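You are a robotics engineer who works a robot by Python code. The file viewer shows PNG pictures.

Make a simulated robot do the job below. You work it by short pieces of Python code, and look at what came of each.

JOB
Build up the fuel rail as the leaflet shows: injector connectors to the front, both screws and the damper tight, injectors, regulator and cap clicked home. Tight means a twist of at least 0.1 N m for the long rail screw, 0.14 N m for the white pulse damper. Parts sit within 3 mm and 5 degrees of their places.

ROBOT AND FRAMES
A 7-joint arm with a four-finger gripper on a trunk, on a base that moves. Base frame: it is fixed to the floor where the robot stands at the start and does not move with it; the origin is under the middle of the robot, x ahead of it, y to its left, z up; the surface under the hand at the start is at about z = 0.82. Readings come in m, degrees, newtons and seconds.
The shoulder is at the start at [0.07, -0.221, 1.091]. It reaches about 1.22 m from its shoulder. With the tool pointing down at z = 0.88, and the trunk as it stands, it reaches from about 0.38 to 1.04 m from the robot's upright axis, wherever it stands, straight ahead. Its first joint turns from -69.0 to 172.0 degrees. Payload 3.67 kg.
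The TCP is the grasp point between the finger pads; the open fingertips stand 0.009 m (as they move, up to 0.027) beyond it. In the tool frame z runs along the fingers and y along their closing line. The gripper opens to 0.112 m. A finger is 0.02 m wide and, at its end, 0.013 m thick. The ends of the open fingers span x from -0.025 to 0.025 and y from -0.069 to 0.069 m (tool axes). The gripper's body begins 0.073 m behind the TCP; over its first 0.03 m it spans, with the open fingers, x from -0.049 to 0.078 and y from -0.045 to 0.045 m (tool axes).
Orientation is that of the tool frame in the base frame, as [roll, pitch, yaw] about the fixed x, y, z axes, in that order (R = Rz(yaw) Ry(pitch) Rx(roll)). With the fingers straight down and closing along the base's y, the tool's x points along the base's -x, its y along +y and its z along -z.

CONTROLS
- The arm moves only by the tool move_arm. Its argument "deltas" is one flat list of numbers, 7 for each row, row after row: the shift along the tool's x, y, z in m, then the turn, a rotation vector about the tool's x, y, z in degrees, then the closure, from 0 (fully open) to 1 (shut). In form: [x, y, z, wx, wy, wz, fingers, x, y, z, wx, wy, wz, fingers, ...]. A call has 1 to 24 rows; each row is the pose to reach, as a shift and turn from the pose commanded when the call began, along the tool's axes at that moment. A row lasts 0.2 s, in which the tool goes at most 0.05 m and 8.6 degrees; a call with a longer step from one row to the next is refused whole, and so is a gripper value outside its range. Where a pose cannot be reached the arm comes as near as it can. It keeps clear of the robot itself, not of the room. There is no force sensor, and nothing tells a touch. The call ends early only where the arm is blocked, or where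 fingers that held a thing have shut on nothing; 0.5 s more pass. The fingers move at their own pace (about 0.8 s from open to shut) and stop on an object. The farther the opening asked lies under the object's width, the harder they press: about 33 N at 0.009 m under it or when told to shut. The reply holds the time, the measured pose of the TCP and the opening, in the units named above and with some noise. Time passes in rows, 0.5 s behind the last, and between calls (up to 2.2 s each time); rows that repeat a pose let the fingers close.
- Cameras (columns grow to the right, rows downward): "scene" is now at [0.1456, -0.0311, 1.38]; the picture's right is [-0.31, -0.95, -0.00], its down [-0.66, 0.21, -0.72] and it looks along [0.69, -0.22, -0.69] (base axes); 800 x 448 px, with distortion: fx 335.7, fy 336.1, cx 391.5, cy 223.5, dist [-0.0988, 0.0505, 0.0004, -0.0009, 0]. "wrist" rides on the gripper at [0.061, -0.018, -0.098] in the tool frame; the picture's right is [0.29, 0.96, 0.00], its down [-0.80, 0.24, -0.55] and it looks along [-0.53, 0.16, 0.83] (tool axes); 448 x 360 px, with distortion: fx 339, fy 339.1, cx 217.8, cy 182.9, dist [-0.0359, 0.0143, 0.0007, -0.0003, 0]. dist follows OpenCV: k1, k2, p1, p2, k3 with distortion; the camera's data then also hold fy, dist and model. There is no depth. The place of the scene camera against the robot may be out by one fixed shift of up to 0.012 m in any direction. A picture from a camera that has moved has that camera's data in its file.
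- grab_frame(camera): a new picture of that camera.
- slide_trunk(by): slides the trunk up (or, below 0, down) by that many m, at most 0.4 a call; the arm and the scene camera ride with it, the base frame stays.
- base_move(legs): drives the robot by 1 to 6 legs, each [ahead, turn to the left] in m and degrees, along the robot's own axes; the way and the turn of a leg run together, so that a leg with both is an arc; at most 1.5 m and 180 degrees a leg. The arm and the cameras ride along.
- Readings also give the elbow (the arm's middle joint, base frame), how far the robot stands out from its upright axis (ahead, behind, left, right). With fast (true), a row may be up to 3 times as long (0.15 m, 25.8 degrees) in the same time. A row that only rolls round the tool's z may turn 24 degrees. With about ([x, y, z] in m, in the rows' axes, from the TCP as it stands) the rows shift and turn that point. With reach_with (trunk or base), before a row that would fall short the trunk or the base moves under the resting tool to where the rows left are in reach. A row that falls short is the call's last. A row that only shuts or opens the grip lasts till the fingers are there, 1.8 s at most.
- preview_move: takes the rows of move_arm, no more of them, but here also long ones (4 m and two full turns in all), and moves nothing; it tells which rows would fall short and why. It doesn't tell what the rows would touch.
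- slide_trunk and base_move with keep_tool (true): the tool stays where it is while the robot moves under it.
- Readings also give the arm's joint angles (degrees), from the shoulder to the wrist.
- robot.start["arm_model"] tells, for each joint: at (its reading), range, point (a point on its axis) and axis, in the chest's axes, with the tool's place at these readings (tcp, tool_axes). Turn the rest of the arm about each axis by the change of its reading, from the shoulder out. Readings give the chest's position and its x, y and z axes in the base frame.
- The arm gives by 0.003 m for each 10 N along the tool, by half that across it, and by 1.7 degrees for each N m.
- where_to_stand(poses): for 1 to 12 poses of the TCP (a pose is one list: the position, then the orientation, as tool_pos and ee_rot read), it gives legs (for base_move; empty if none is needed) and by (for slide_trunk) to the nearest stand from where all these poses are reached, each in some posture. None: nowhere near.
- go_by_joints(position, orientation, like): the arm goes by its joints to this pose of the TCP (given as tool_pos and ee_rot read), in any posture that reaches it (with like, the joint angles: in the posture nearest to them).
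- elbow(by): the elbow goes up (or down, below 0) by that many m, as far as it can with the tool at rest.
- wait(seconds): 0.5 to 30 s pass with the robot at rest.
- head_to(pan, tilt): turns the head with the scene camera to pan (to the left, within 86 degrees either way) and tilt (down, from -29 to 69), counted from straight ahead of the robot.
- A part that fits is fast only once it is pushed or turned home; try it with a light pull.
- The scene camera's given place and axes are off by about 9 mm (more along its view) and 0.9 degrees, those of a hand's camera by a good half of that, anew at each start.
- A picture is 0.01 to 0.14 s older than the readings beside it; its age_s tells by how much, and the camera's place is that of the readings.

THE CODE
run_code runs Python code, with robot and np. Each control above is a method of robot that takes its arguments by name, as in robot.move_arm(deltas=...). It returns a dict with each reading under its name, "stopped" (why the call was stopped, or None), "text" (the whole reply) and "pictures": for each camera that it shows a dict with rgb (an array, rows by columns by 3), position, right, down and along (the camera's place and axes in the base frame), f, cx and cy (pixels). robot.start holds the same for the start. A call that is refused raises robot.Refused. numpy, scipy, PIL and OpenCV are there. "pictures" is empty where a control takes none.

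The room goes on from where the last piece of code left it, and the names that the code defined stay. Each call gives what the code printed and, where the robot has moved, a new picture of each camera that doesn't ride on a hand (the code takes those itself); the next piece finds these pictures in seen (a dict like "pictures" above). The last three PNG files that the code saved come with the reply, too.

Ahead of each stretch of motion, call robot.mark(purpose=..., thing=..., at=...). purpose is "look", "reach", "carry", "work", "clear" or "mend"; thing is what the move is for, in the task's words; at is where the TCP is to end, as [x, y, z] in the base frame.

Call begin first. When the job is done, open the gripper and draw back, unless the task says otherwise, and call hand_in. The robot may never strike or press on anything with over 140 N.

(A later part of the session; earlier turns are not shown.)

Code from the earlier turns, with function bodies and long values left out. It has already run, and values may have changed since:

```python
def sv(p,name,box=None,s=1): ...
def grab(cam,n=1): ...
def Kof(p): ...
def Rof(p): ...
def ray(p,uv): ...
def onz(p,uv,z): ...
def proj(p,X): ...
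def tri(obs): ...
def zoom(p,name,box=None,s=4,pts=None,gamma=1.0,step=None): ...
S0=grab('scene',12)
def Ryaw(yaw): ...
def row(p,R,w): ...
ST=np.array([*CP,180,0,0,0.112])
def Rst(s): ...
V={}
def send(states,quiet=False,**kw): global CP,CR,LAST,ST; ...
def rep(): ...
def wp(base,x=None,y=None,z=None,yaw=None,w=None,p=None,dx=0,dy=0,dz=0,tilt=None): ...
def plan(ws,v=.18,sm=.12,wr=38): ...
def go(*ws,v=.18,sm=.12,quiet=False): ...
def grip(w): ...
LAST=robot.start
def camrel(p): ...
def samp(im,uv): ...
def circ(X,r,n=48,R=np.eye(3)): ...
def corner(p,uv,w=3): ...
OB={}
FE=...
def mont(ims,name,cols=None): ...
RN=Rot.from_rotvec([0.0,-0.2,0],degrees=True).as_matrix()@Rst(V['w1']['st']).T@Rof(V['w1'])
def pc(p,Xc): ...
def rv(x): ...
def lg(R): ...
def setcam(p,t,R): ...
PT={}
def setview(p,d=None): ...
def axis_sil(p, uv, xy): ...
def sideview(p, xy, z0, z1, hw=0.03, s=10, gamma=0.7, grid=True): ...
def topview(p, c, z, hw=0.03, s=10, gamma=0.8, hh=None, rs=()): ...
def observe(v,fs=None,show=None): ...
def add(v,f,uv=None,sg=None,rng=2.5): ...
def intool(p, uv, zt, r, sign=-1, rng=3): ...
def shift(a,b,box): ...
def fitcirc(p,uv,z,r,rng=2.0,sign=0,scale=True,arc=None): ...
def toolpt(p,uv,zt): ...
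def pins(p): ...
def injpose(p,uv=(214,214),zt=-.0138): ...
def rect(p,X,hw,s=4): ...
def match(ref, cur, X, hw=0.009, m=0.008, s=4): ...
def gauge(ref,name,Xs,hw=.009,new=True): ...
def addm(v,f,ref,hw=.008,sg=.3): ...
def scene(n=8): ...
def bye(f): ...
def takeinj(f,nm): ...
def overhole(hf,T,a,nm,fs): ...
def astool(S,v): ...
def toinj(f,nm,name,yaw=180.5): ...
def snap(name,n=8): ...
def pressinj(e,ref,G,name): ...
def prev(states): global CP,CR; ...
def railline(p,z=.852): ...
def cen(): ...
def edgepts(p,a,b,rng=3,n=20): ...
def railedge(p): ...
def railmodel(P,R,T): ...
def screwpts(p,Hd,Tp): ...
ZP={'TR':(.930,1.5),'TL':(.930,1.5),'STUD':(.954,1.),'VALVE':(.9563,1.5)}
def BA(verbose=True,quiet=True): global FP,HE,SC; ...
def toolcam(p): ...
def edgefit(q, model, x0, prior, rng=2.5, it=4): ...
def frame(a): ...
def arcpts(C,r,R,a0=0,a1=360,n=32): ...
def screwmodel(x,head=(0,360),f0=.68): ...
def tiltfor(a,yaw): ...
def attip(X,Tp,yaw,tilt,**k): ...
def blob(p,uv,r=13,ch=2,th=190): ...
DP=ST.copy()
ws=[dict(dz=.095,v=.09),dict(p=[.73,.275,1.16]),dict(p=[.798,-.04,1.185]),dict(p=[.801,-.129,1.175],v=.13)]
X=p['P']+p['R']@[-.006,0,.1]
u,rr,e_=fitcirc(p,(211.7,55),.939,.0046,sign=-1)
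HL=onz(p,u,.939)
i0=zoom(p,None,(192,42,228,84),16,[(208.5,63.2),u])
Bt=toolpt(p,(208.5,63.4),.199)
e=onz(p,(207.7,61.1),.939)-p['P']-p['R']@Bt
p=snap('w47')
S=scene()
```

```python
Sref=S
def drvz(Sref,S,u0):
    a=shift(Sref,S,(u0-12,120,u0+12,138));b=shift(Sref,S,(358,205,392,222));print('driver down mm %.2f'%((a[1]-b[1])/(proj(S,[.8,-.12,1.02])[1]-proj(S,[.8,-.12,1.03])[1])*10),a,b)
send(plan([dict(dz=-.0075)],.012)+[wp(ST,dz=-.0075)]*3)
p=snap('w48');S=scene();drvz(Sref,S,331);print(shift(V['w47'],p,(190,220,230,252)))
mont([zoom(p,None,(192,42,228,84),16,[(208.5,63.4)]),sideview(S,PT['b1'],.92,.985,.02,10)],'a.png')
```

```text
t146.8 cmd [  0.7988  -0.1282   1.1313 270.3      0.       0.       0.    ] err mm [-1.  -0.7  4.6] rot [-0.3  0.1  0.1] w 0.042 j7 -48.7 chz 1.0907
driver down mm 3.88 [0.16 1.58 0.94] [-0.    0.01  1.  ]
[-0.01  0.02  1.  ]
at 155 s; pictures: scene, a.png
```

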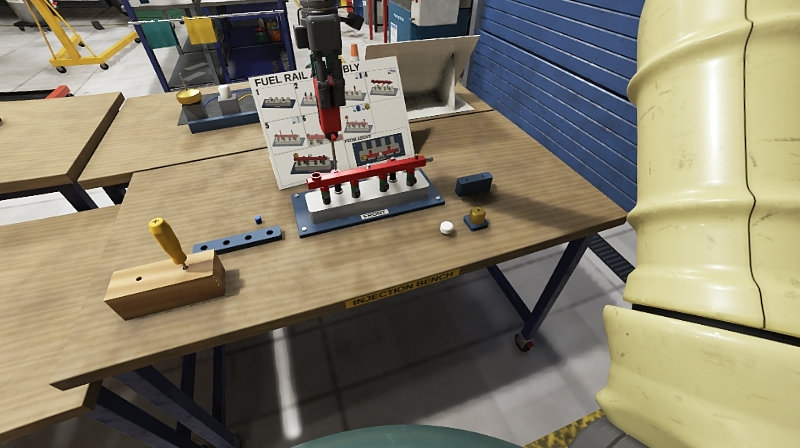

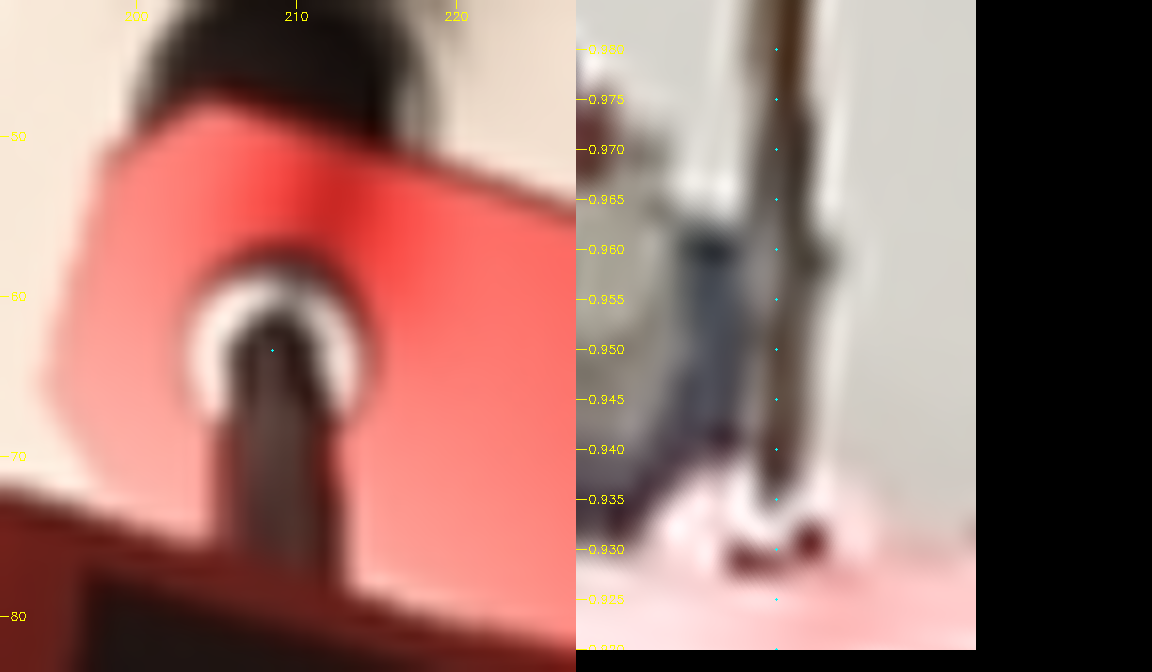

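```python
S=scene(1);drvz(Sref,S,331)
send(plan([dict(dz=-.0055)],.008)+[wp(ST,dz=-.0055)]*6)
S=scene(1);drvz(Sref,S,331);p=snap('w49',1);S=scene(1);drvz(Sref,S,331)
mont([zoom(p,None,(192,42,228,84),16,[(208.5,63.4)]),sideview(S,PT['b1'],.92,.985,.02,10)],'a.png')
```

```text
driver down mm 3.95 [0.16 1.61 0.94] [-0.    0.01  1.  ]
t157.6 cmd [  0.7988  -0.1282   1.1258 270.3      0.       0.       0.    ] err mm [ 0.3 -1.1  5. ] rot [-0.1 -0.1  1.1] w 0.042 j7 -49.0 chz 1.0913
driver down mm 5.63 [0.19 2.38 0.9 ] [0.12 0.1  0.95]
driver down mm 5.61 [0.19 2.37 0.9 ] [0.12 0.1  0.95]
at 158 s; pictures: scene, a.png
```

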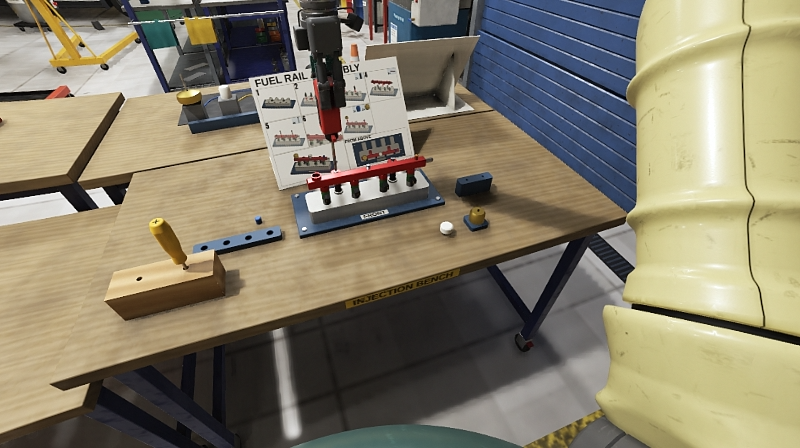

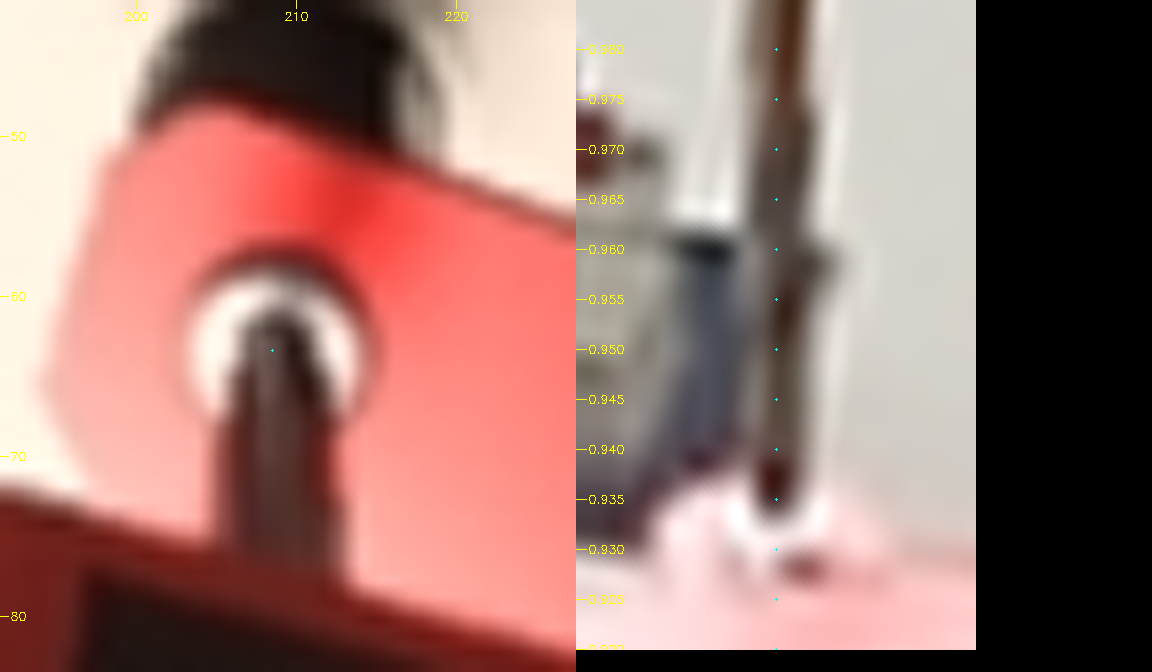

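```python
d_=PT['b2']-PT['b1']
robot.mark(purpose='carry',thing='power screwdriver',at=[ST[0]+d_[0],ST[1]+d_[1],1.139])
go(dict(z=1.158,v=.07),dict(dx=d_[0]-.0005,dy=d_[1]),dict(z=1.148,v=.04),v=.15)
p=snap('w50');S=scene();mont([zoom(p,None,(192,42,228,84),16,[(208.5,63.4)]),sideview(S,PT['b2'],.92,.985,.02,10),sideview(S,PT['b1'],.92,.985,.02,10)],'a.png');zoom(p,'b.png',None,2);print(shift(V['w47'],p,(190,220,230,252)))
```

```text
t160.3 cmd [  0.7997  -0.2722   1.148  270.3      0.       0.       0.    ] err mm [ 0.6 -1.5 -0.4] rot [ 0.  -0.2  0.1] w 0.042 j7 -57.4 chz 1.0908
[ 0.29 -0.89  0.85]
at 160 s; pictures: scene, a.png, b.png
```

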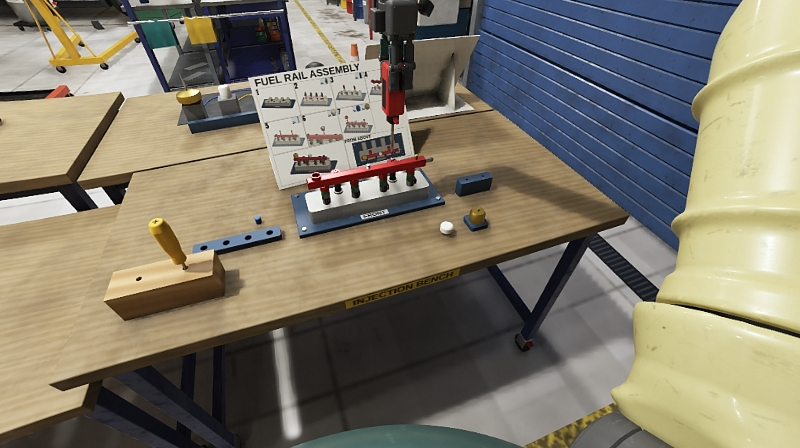

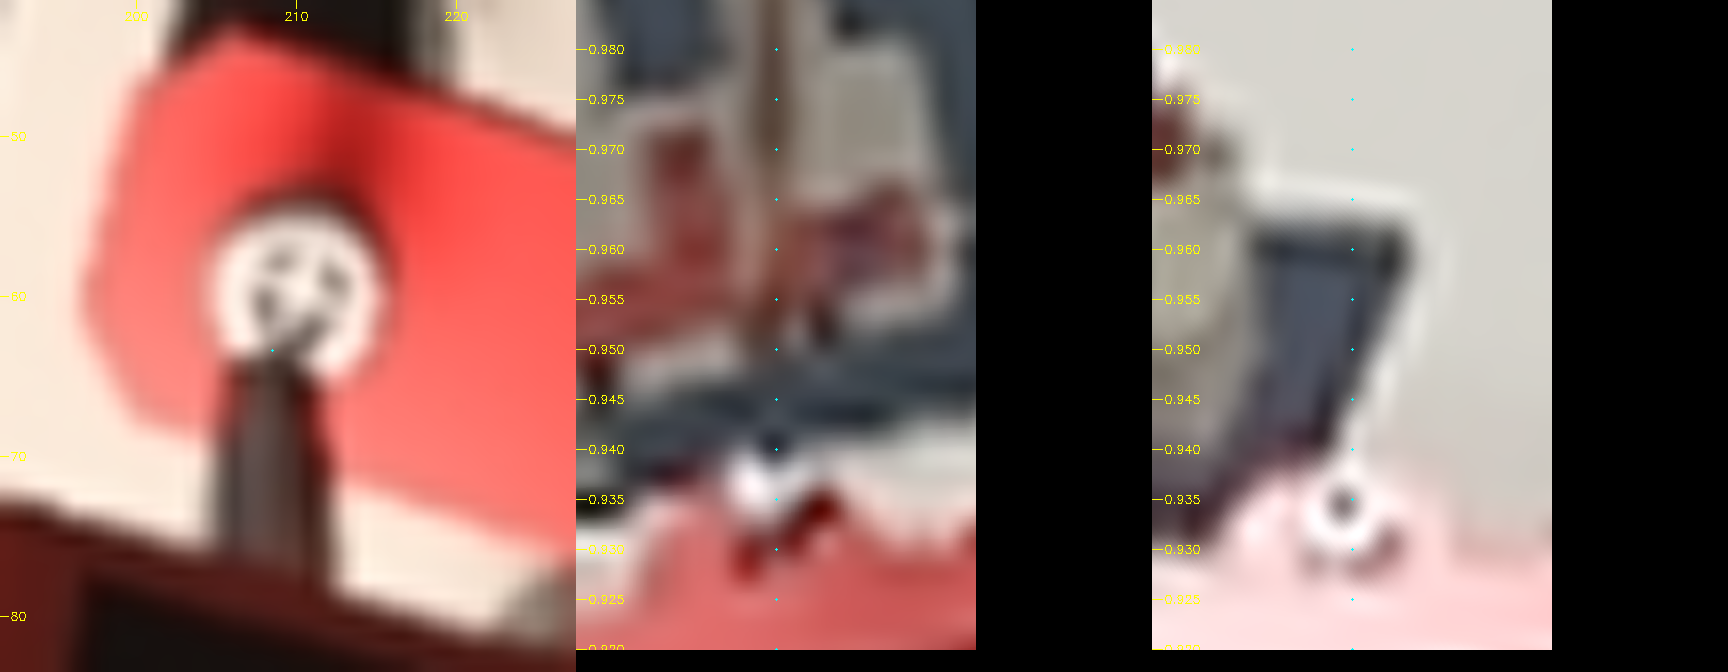

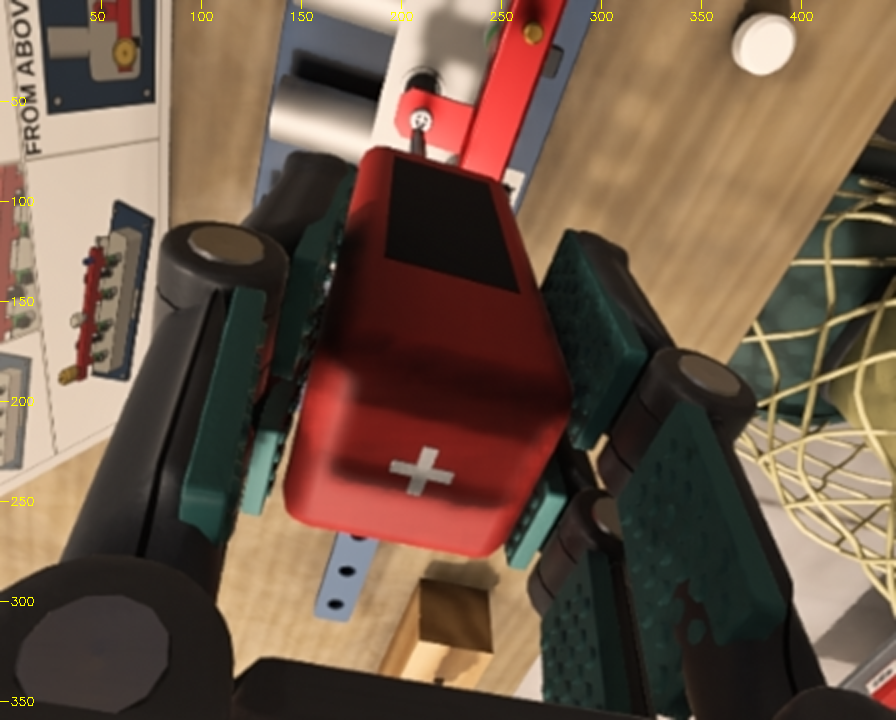

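```python
Bt=toolpt(p,(208.3,64.1),.199);e=onz(p,(210.1,60.0),.9385)-p['P']-p['R']@Bt;print(e*1e3);assert np.abs(e[:2]).max()<.003
robot.mark(purpose='work',thing='right rail screw',at=[*ST[:2],1.132])
go(dict(dx=e[0],dy=e[1],dz=e[2]+.004),dict(dz=-.003),v=.02)
p=snap('w51');Sref=S=scene();mont([zoom(p,None,(192,42,228,84),16,[(208.3,64.1)]),sideview(S,PT['b2'],.92,.985,.02,10)],'a.png')
```

```text
[ -1.0799  -1.4093 -10.2137]
t161.4 cmd [  0.7986  -0.2736   1.1388 270.3      0.       0.       0.    ] err mm [ 1.  -0.6  0.3] rot [ 0.  -0.2  0.1] w 0.042 j7 -57.2 chz 1.0908
at 161 s; pictures: scene, a.png
```

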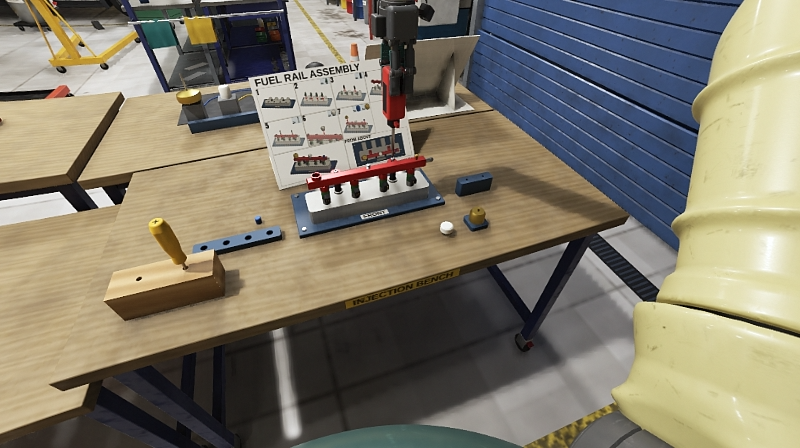

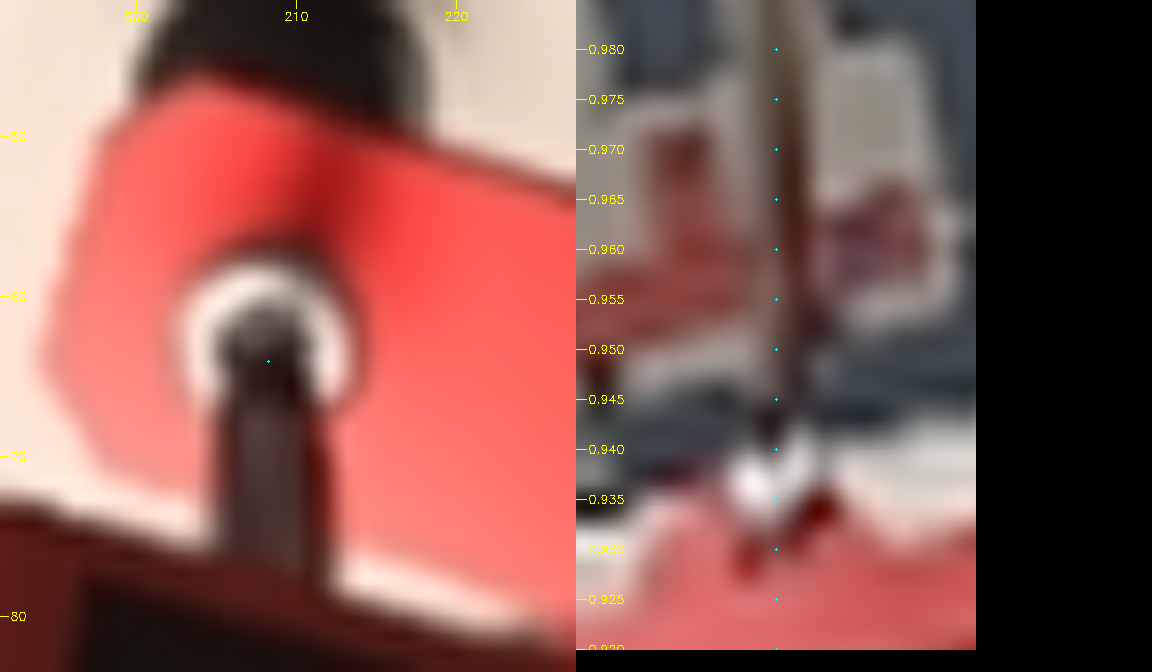

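```python
pl=plan([dict(z=1.1315,dy=-.0004,v=.012),dict(z=1.126,v=.004)]);send(pl+[pl[-1]]*4)
S=scene(1);drvz(Sref,S,393);p=snap('w52',1)
mont([zoom(p,None,(192,42,228,84),16),sideview(S,PT['b2'],.92,.985,.02,10)],'a.png')
```

```text
t164.7 cmd [  0.7986  -0.274    1.126  270.3      0.       0.       0.    ] err mm [-1.7  0.1  5.9] rot [-0.1 -0.8  0.1] w 0.042 j7 -56.5 chz 1.0913
driver down mm 1.28 [-0.05  0.48  0.84] [-0.04 -0.04  0.99]
at 167 s; pictures: scene, a.png
```

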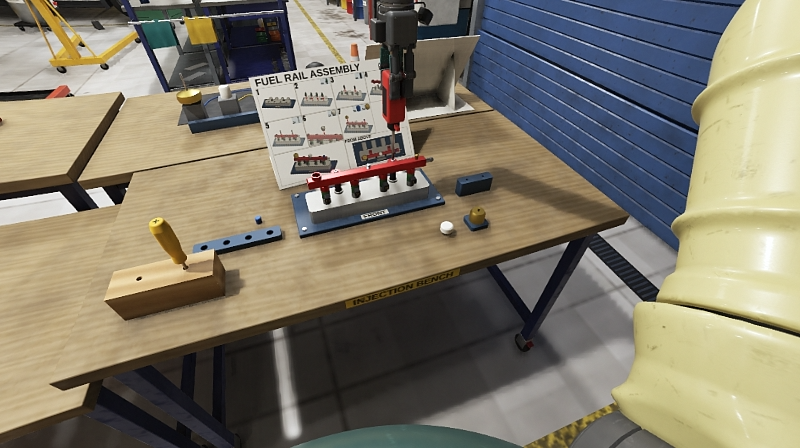

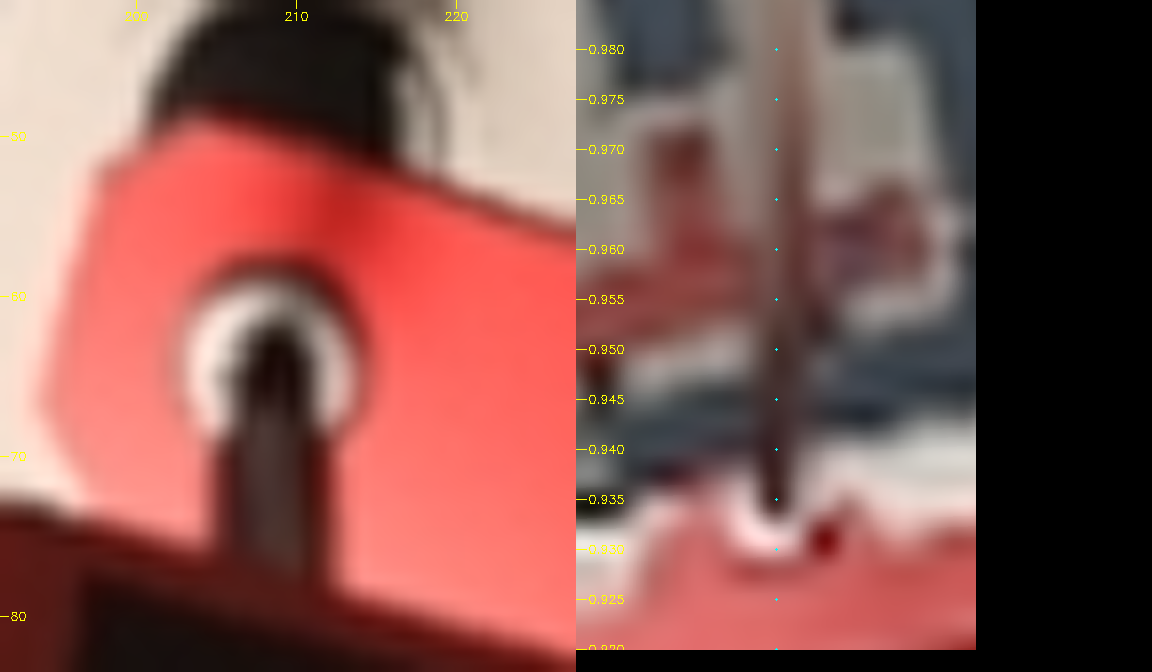

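```python
def twist(p): return lg(p['raw'][1]@RN.T@Rst(p['st']).T).round(2)
print(twist(V['w47']),twist(V['w49']),twist(V['w51']),twist(V['w52']))
p=snap('w53',1);print(twist(p));p=snap('w53',1);print(twist(p))
S=scene(1);mont([zoom(p,None,(192,42,228,84),16),sideview(S,PT['b2'],.92,.985,.02,10)],'a.png')
for v in('w52','w53'):print([shift(V['w51'],V[v],b) for b in[(22,100,82,195),(360,3,402,42)]])
```

```text
[-0.03 -0.25 -0.01] [-0.1  -0.01  1.08] [ 0.16 -0.09  0.  ] [-0.2  -0.7   0.07]
[-0.52 -0.67  1.37]
[-0.52 -0.67  1.37]
[array([-1.24,  2.83,  0.98]), array([3.86, 2.72, 0.99])]
[array([-4.36, -0.08,  0.88]), array([2.93, 7.73, 1.  ])]
at 167 s; pictures: a.png
```

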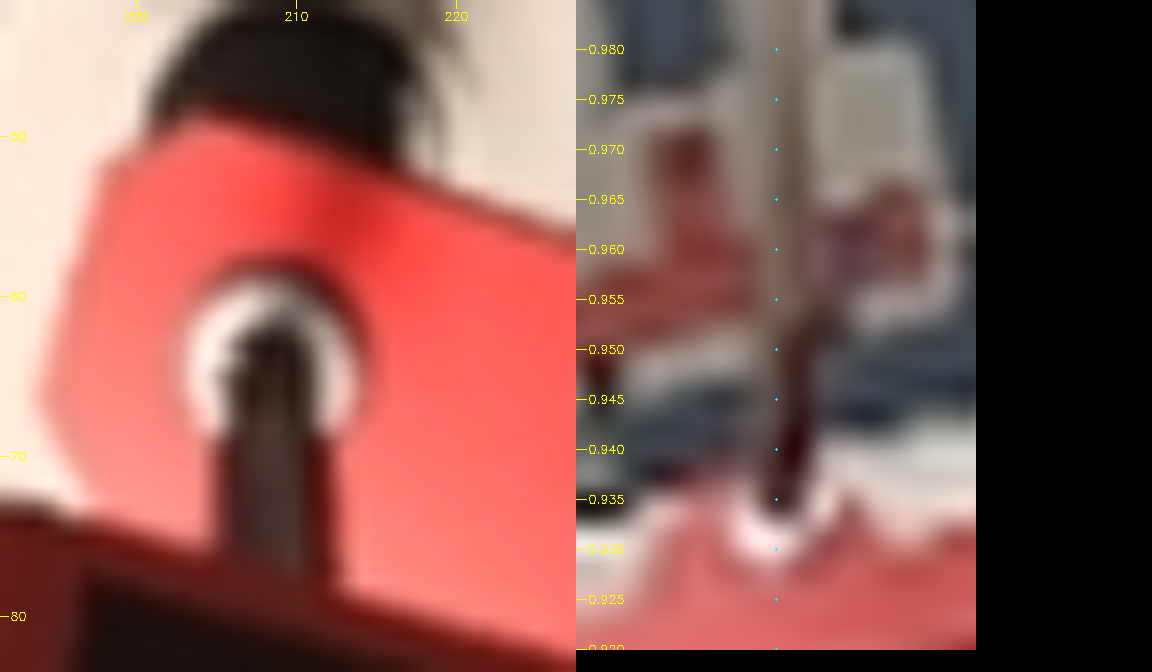

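```python
tg=PT['dhole']-Ryaw(270.3)@Bt;print(tg,DP);assert np.linalg.norm(tg[:2]-DP[:2])<.005
robot.mark(purpose='carry',thing='power screwdriver',at=list(DP[:3]))
go(dict(z=1.17,v=.08),dict(p=[.798,-.04,1.18]),dict(p=[.725,.285,1.15]),dict(p=[*tg[:2],1.118],v=.12),dict(z=tg[2]+.012,v=.06),v=.21)
p=snap('w54');S=scene();mont([zoom(p,None,(192,42,228,84),16,[(208.3,64.1),proj(p,PT['dhole'])]),sideview(S,PT['dhole'],.87,.935,.02,10)],'a.png')
```

```text
[0.6363 0.2985 1.0877] [  0.6377   0.2981   1.0247 270.3      0.       0.       0.    ]
t171.8 cmd [  0.6363   0.2985   1.0997 270.3      0.       0.       0.    ] err mm [-0.1 -0.4  0.6] rot [ 0.  -0.1 -0. ] w 0.042 j7 -21.9 chz 1.0923
at 172 s; pictures: scene, a.png
```

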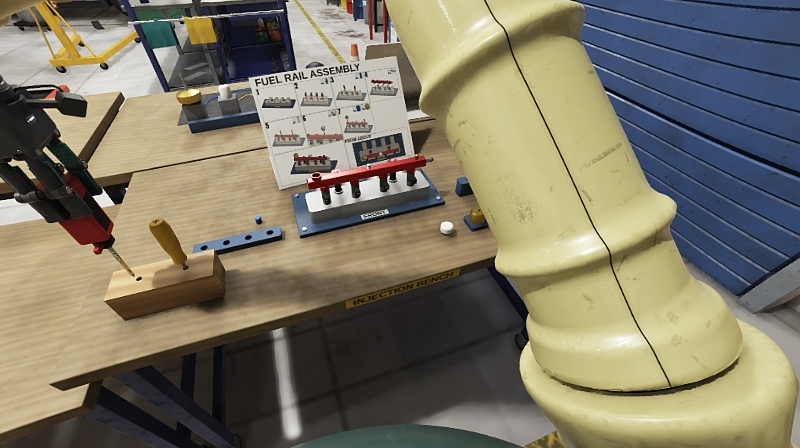

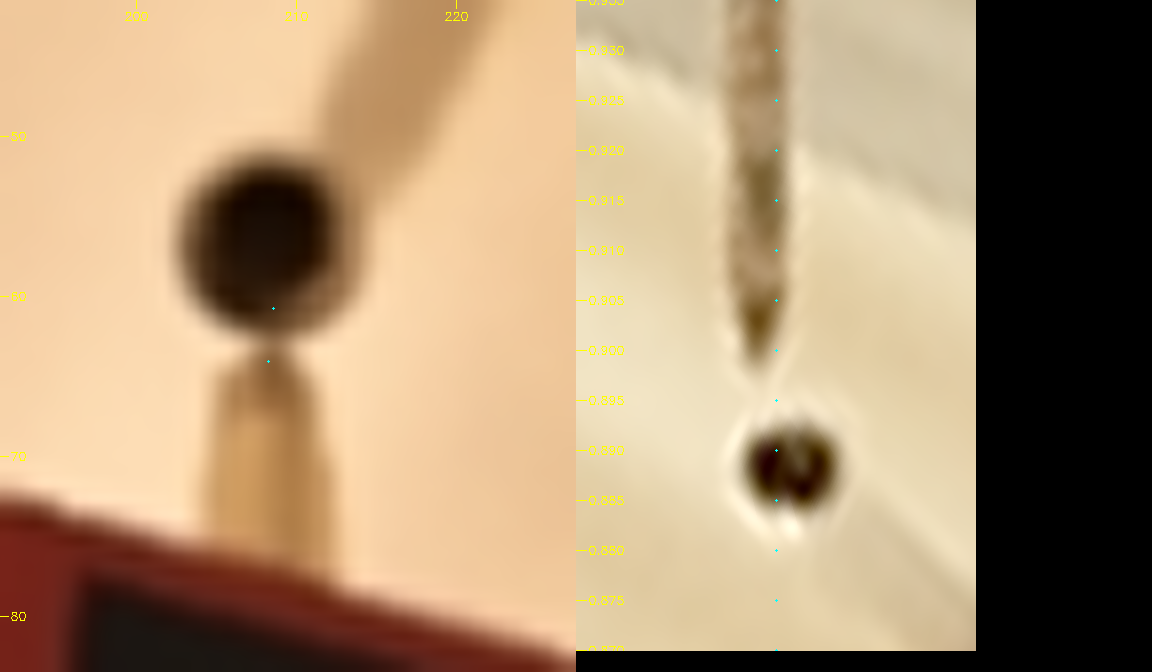

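```python
Bt=toolpt(p,(208.1,63.8),.199);top=toolpt(p,np.array([210.3,235.8])+shift(V['w45'],p,(190,220,230,252))[:2],-.02);e=onz(p,(208.4,56.8),.888)-p['P']-p['R']@Bt;tl=tiltfor(Bt-top,270.3);print(e*1e3,top,Bt,tl)
assert np.abs(e[:2]).max()<.005 and np.abs(tl).max()<2
Xc=ST[:3]+Rst(ST)@Bt+e
go(attip(Xc+[0,0,.004],Bt,270.3,tl,v=.025),dict(dz=-.014,v=.03),dict(z=DP[2]+.0005,v=.06))
p=snap('w55',2);print(shift(V['w54'],p,(190,220,230,252)))
# damper and regulator from earlier passing views
FE['damp']=(.843,.0125,0)
X,er=tri([(V['w19'],(421,251)),(V['w50'],(381,22.7)),(S0,(446.4,225.7))]);print(X,er);PT['damp']=X
mont([sideview(V['w19'],X,.805,.865,.025),sideview(V['w17'],X,.805,.865,.025),sideview(S0,X,.805,.865,.025),topview(V['w19'],X,X[2],.025,10,2,rs=(13,15)),topview(V['w50'],X,X[2],.025,10,2,rs=(13,15))],'a.png',3)
```

```text
[  0.7577  -2.76   -13.1493] [-0.0043  0.0003 -0.02  ] [-0.0068 -0.0031  0.199 ] [-0.6561  0.8779]
t174.7 cmd [  0.6401   0.298    1.0252 270.3     -0.6561   0.8779   0.    ] err mm [-0.5 -1.3  1.6] rot [-0.05 -0.08 -0.  ] w 0.042 j7 -21.0 chz 1.0906
[-0.03  0.05  1.  ]
[ 0.6271 -0.3419  0.8422] [array([ 0.4, -3. ]), array([ 0.3, -0.4]), array([-0.5, -0.8])]
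at 175 s; pictures: scene, a.png
```

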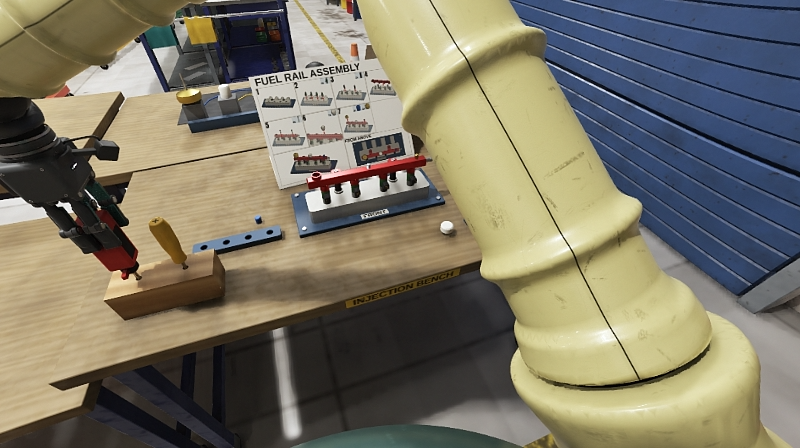

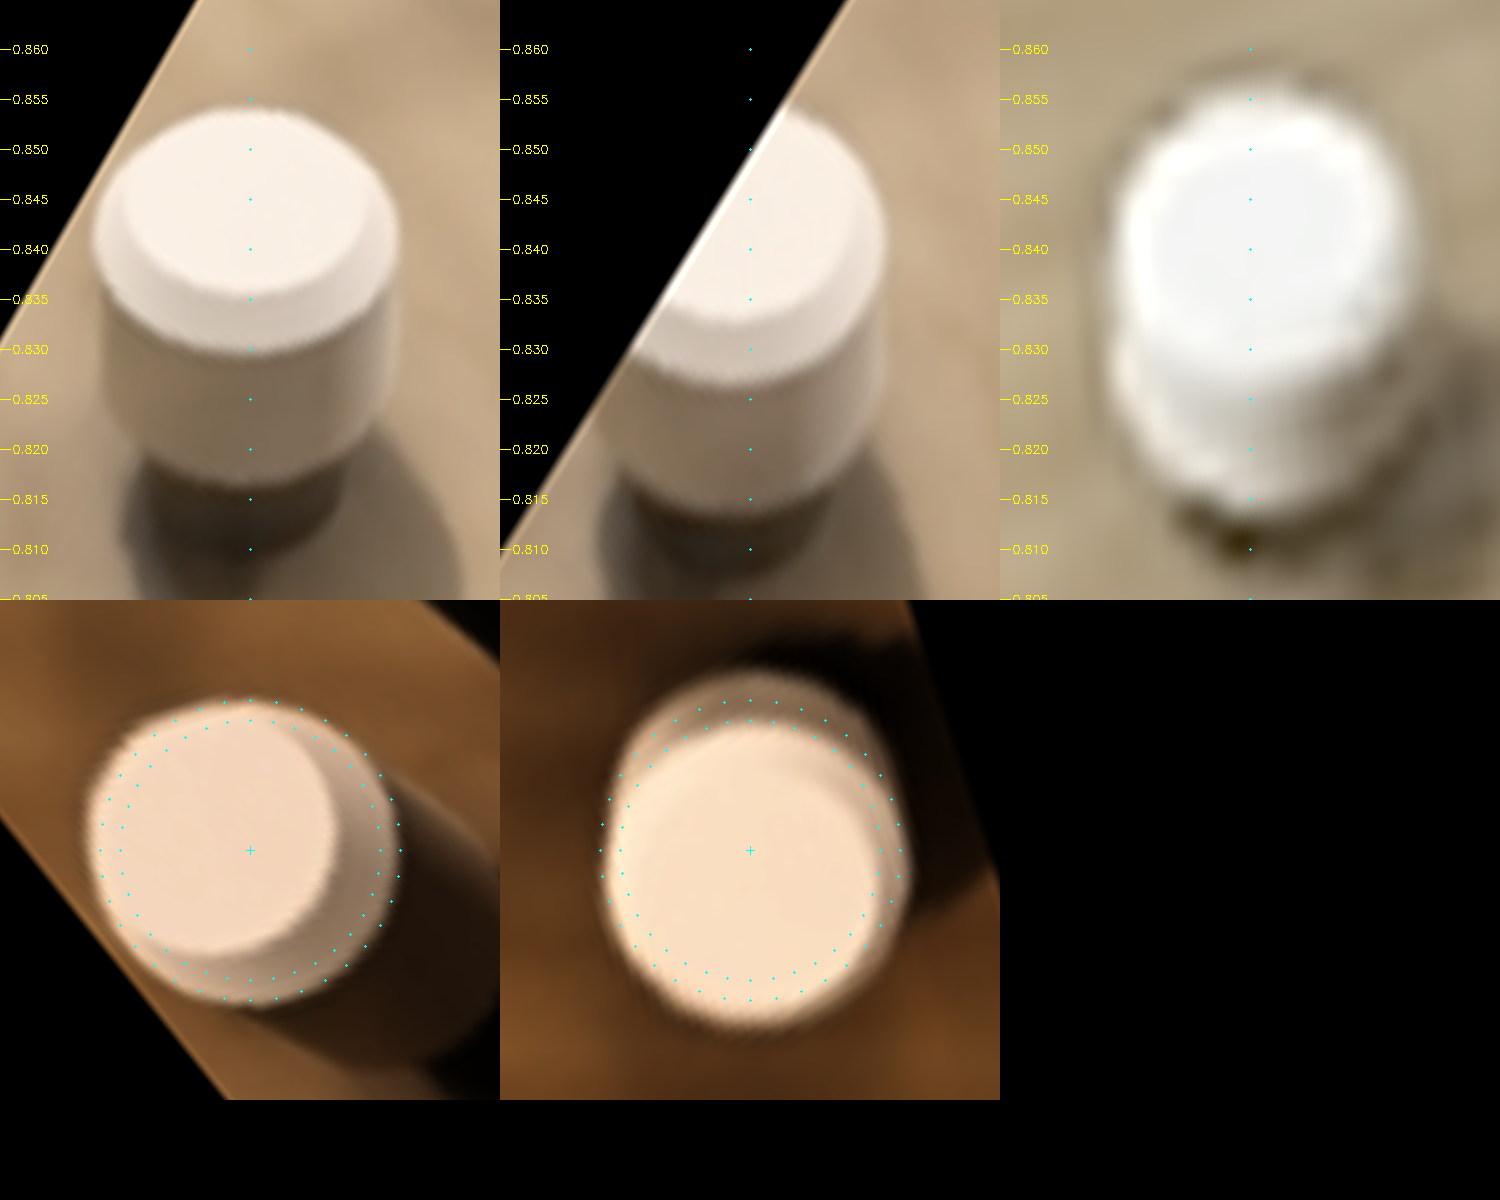

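```python
robot.mark(purpose='clear',thing='power screwdriver',at=[*ST[:2],1.09])
send([wp(ST,dz=-.0007,w=.062)])
PT['damp']=np.array([.627,-.3418,.845]);FE['damp']=(.845,.0123,0)
ws=[dict(z=1.095,v=.12),dict(p=[.64,.17,1.08],tilt=[0,0],yaw=285),dict(p=[.632,-.28,.97],yaw=348,w=.055),dict(p=[.627,-.3418,.895],yaw=352,v=.13)]
print(prev(plan(ws,.22)[-24:]))
robot.mark(purpose='reach',thing='pulse damper',at=[.627,-.3418,.854])
go(*ws,v=.22)
p=snap('w56');zoom(p,'a.png',None,2,gamma=1.2);mont([topview(p,PT['damp'],.845,.025,14,2,rs=(12.3,))],'b.png')
```

```text
t175.5 cmd [  0.6401   0.298    1.0245 270.3     -0.6561   0.8779   0.062 ] err mm [ 1.2 -0.2  1.2] rot [-0.15 -0.08 -0.  ] w 0.0614 j7 -21.0 chz 1.0906
every row is in reach
t180.5 cmd [  0.627   -0.3418   0.895  352.       0.       0.       0.055 ] err mm [-0.3 -1.   0.1] rot [ 0.03  0.2  -0.1 ] w 0.0556 j7 -123.0 chz 1.0914
at 180 s; pictures: scene, a.png, b.png
```

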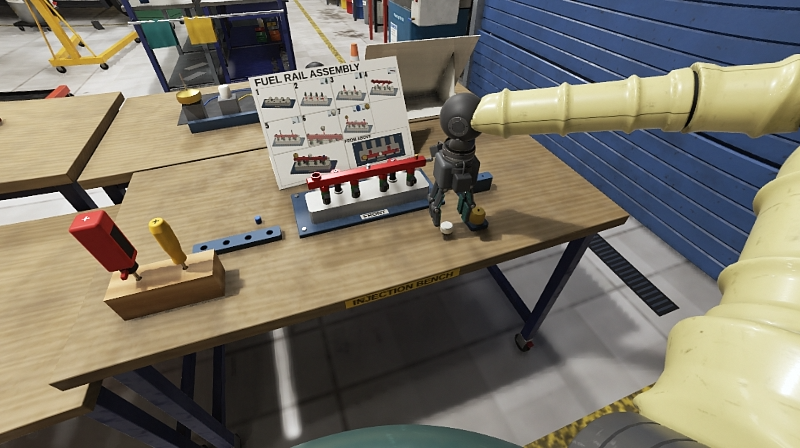

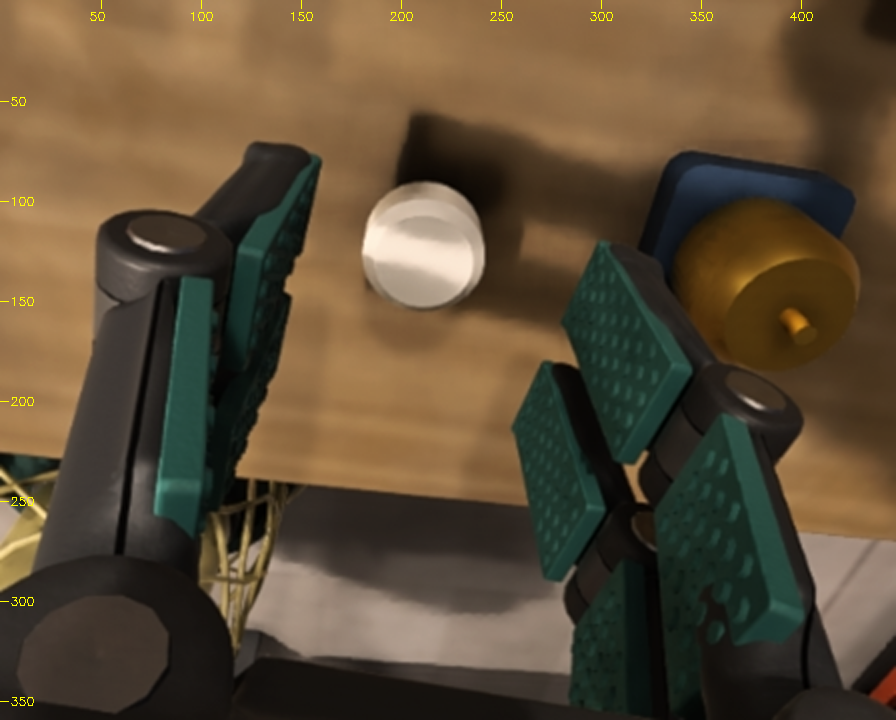

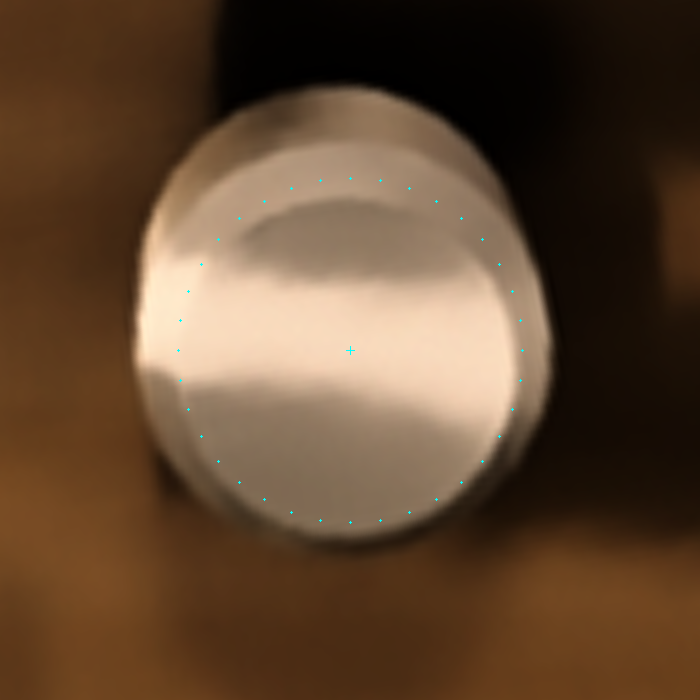

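```python
FE['damp']=(.845,.012,0);add('w56','damp',proj(p,PT['damp']+[-.0013,.0002,0]),.3,1.5)
OB['w19','damp']=(proj(V['w19'],np.array([.6271+.0016,-.3419+.0038,.8422])),.5);BA(['damp']);print(p['d'])
X=onz(p,OB['w56','damp'][0],PT['damp'][2]);c=X-p['P']-p['R']@[0,0,.05];print(c);assert np.abs(c[:2]).max()<.004
go(dict(z=.8535,dx=c[0],dy=c[1],w=.046),v=.07);grip(0);assert .026<LAST['grip_width']<.032
p=snap('g6');ZD=p['P'][2]-PT['damp'][2];T=intool(p,proj(p,p['P']+p['R']@[0,0,ZD]),ZD,.012,0,2.5);bye('damp')
St=PT['STUD'];assert np.linalg.norm(St-[.7695,-.195,.954])<.002
robot.mark(purpose='carry',thing='pulse damper',at=[*St[:2],0.985])
go(dict(dz=.03,v=.1),dict(p=[.675,-.29,.99]),dict(p=[St[0]-.03,St[1]-.02,1.025],yaw=385),v=.18)
p=snap('w57');observe('w57',['STUD','boltFL','boltFR'],'a.png');print(LAST['text'])
```

```text
w56 damp [211.3 131.2] [-0.1 -0.1] r 12.12 e 0.09
HE [ 5.13 -1.84 -3.48 -0.48  0.33 -0.35] rms 0.36 bad []
damp [ 0.6262 -0.3416  0.8455] [0.4  0.44 0.77]
[-0.043  -0.8254  0.0131 -0.0125  0.1464 -0.1224]
[-0.0006  0.0011  0.0005]
t181.7 cmd [  0.6264  -0.3407   0.8535 352.       0.       0.       0.046 ] err mm [ 0.5 -0.1  1.4] rot [-0.21 -0.07 -0.3 ] w 0.0457 j7 -121.7 chz 1.0911
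t182.5 cmd [  0.6264  -0.3407   0.8535 352.       0.       0.       0.    ] err mm [ 0.2 -0.1  1.4] rot [-0.21 -0.07 -0.3 ] w 0.028 j7 -121.7 chz 1.0911
uv [213.1 178. ] tool mm [-1.52  0.22  9.01] r 12.12 e 0.12
t185.1 cmd [  0.7391  -0.2158   1.025  385.       0.       0.       0.    ] err mm [ 0.2 -0.6  0.2] rot [-0.13  0.05  0.  ] w 0.028 j7 -155.5 chz 1.0914
w57
t: 185.1
tool_pos: [0.7393, -0.2164, 1.0252]
ee_rot: [179.9, 0.1, 25.0]
grip_width: 0.028
joint angles: [126.1, 43.3, 58.5, 102.0, -66.0, -80.7, -155.5]
elbow: [0.4039, -0.5578, 1.312]
joints allow a turn about the tool's z of: [360.0, -20.0]
trunk travel left (down, up): [-0.539, 0.301]
robot x, y, heading: [0.0047, 0.0009, -0.2]
stands out: [0.811, 0.28, 0.3, 0.652]
chest position: [-0.0002, -0.0004, 1.0914]
chest axes: [[1.0, -0.0002, -0.0003], [0.0002, 1.0, 0.0002], [0.0003, -0.0002, 1.0]]
head pan, tilt: [-17.9, 43.7]
at 185 s; pictures: scene, a.png
```

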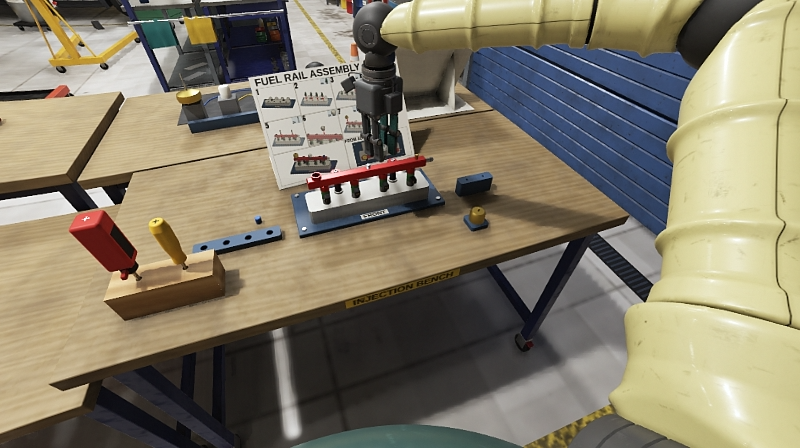

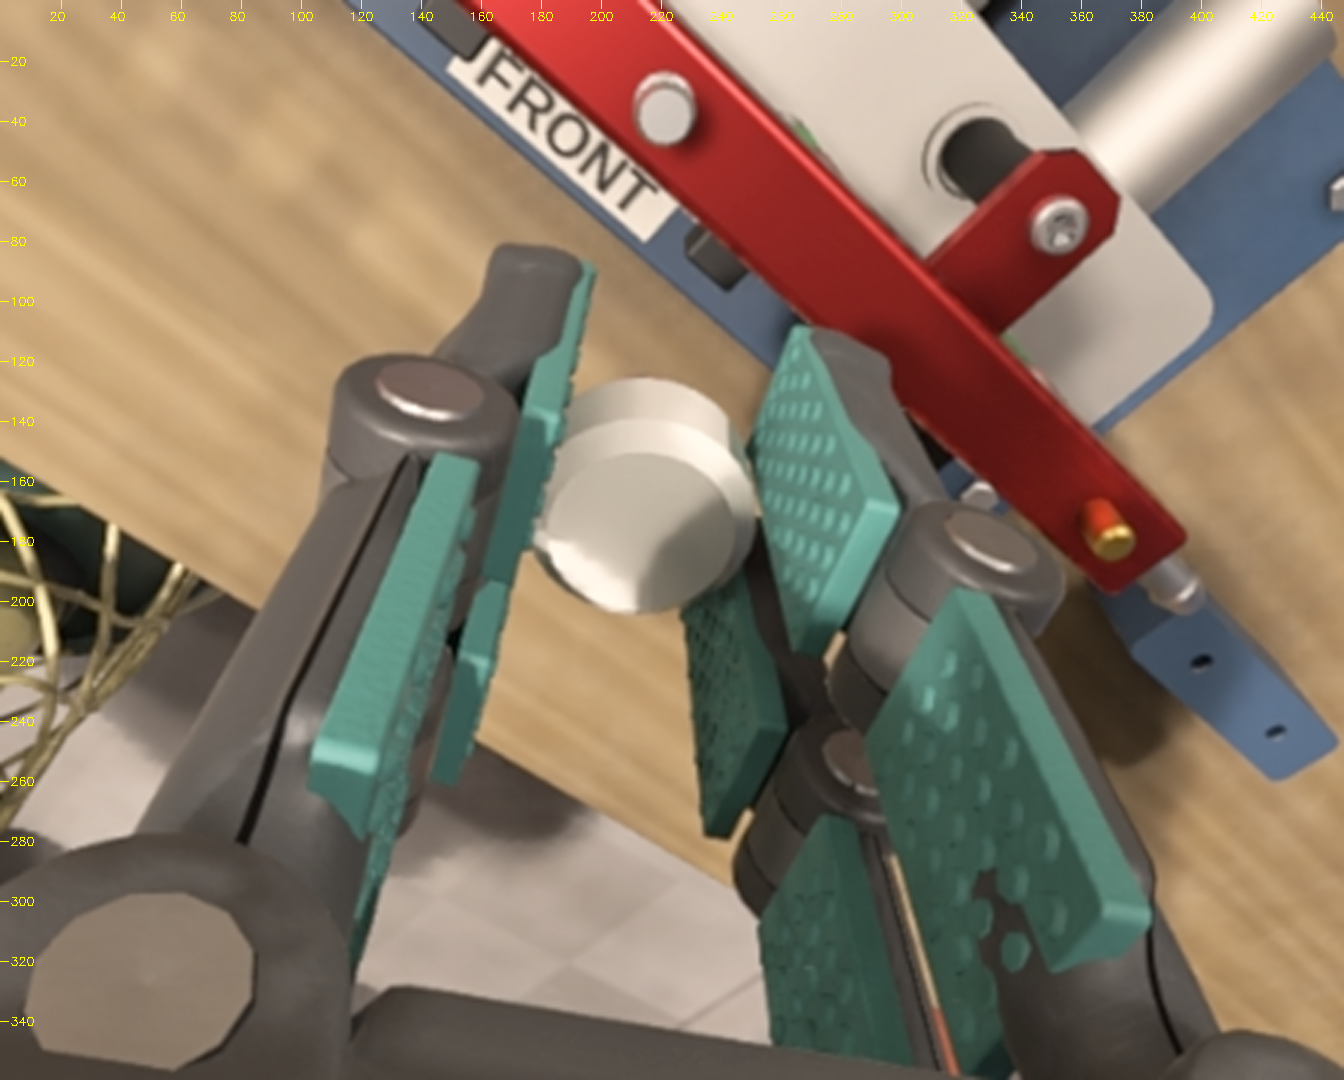

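```python
FE['ST2']=(.954,.0041,-1);PT['ST2']=PT['STUD'].copy();ZP['ST2']=(.954,.7);add('w57','ST2',(221,39))
FE['SCR']=(.9338,.0045,-1);PT['SCR']=np.r_[PT['b2'][:2],.9338];ZP['SCR']=(.9338,1.);add('w57','SCR',(354,75.8),.3)
FE['VAL2']=(.9563,.0031,-1);PT['VAL2']=PT['VALVE'].copy();ZP['VAL2']=(.9563,1.);add('w57','VAL2',(370.7,180.5),.3,1.5)
addm('w57','labT','w11',.007,.3);BA(['ST2','STUD','SCR','VAL2','b2']);print(p['d'])
T=intool(p,(213.1,178),.0088,.012,0,2);T[:2]*=.85
tg=PT['ST2'][:2]-(Ryaw(392)@T)[:2];assert np.linalg.norm(tg-[.7695,-.195])<.004
go(dict(p=[*tg,1.005],yaw=392),dict(z=.994,v=.04),v=.07)
p=snap('w58');observe('w58',['SCR','VAL2','boltFR','boltBR'],'a.png')
```

```text
w57 ST2 [221.3  38.5] [ 0.3 -0.5] r 4.05 e 0.07
w57 SCR [352.9  75.3] [-1.1 -0.5] r 5.2 e 0.19
w57 VAL2 [371.1 180.9] [0.4 0.4] r 4.08 e 0.11
w57 labT match 0.83 [-0.8 -1.2]
HE [ 5.07 -1.86 -3.41 -0.49  0.33 -0.36] rms 0.36 bad []
SCR [ 0.8031 -0.2662  0.9338] [0.33 0.68 1.  ]
ST2 [ 0.7697 -0.1946  0.954 ] [0.31 0.34 0.7 ]
STUD [ 0.7691 -0.1958  0.9551] [0.23 0.45 0.69]
VAL2 [ 0.7713 -0.3164  0.9563] [0.37 1.08 1.  ]
b2 [ 0.8023 -0.2669  0.8701] [0.26 0.23 0.59]
[-0.0691 -1.1166 -0.0034 -0.2085  0.076  -0.0186]
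uv [213.1 178.2] tool mm [-1.51  0.21  8.8 ] r 12.1 e 0.11
t186.9 cmd [  0.7707  -0.1937   0.994  392.       0.       0.       0.    ] err mm [ 1.1 -0.3 -0.8] rot [ 0.03  0.14 -0.1 ] w 0.028 j7 -162.7 chz 1.0913
w58
at 187 s; pictures: scene, a.png
```

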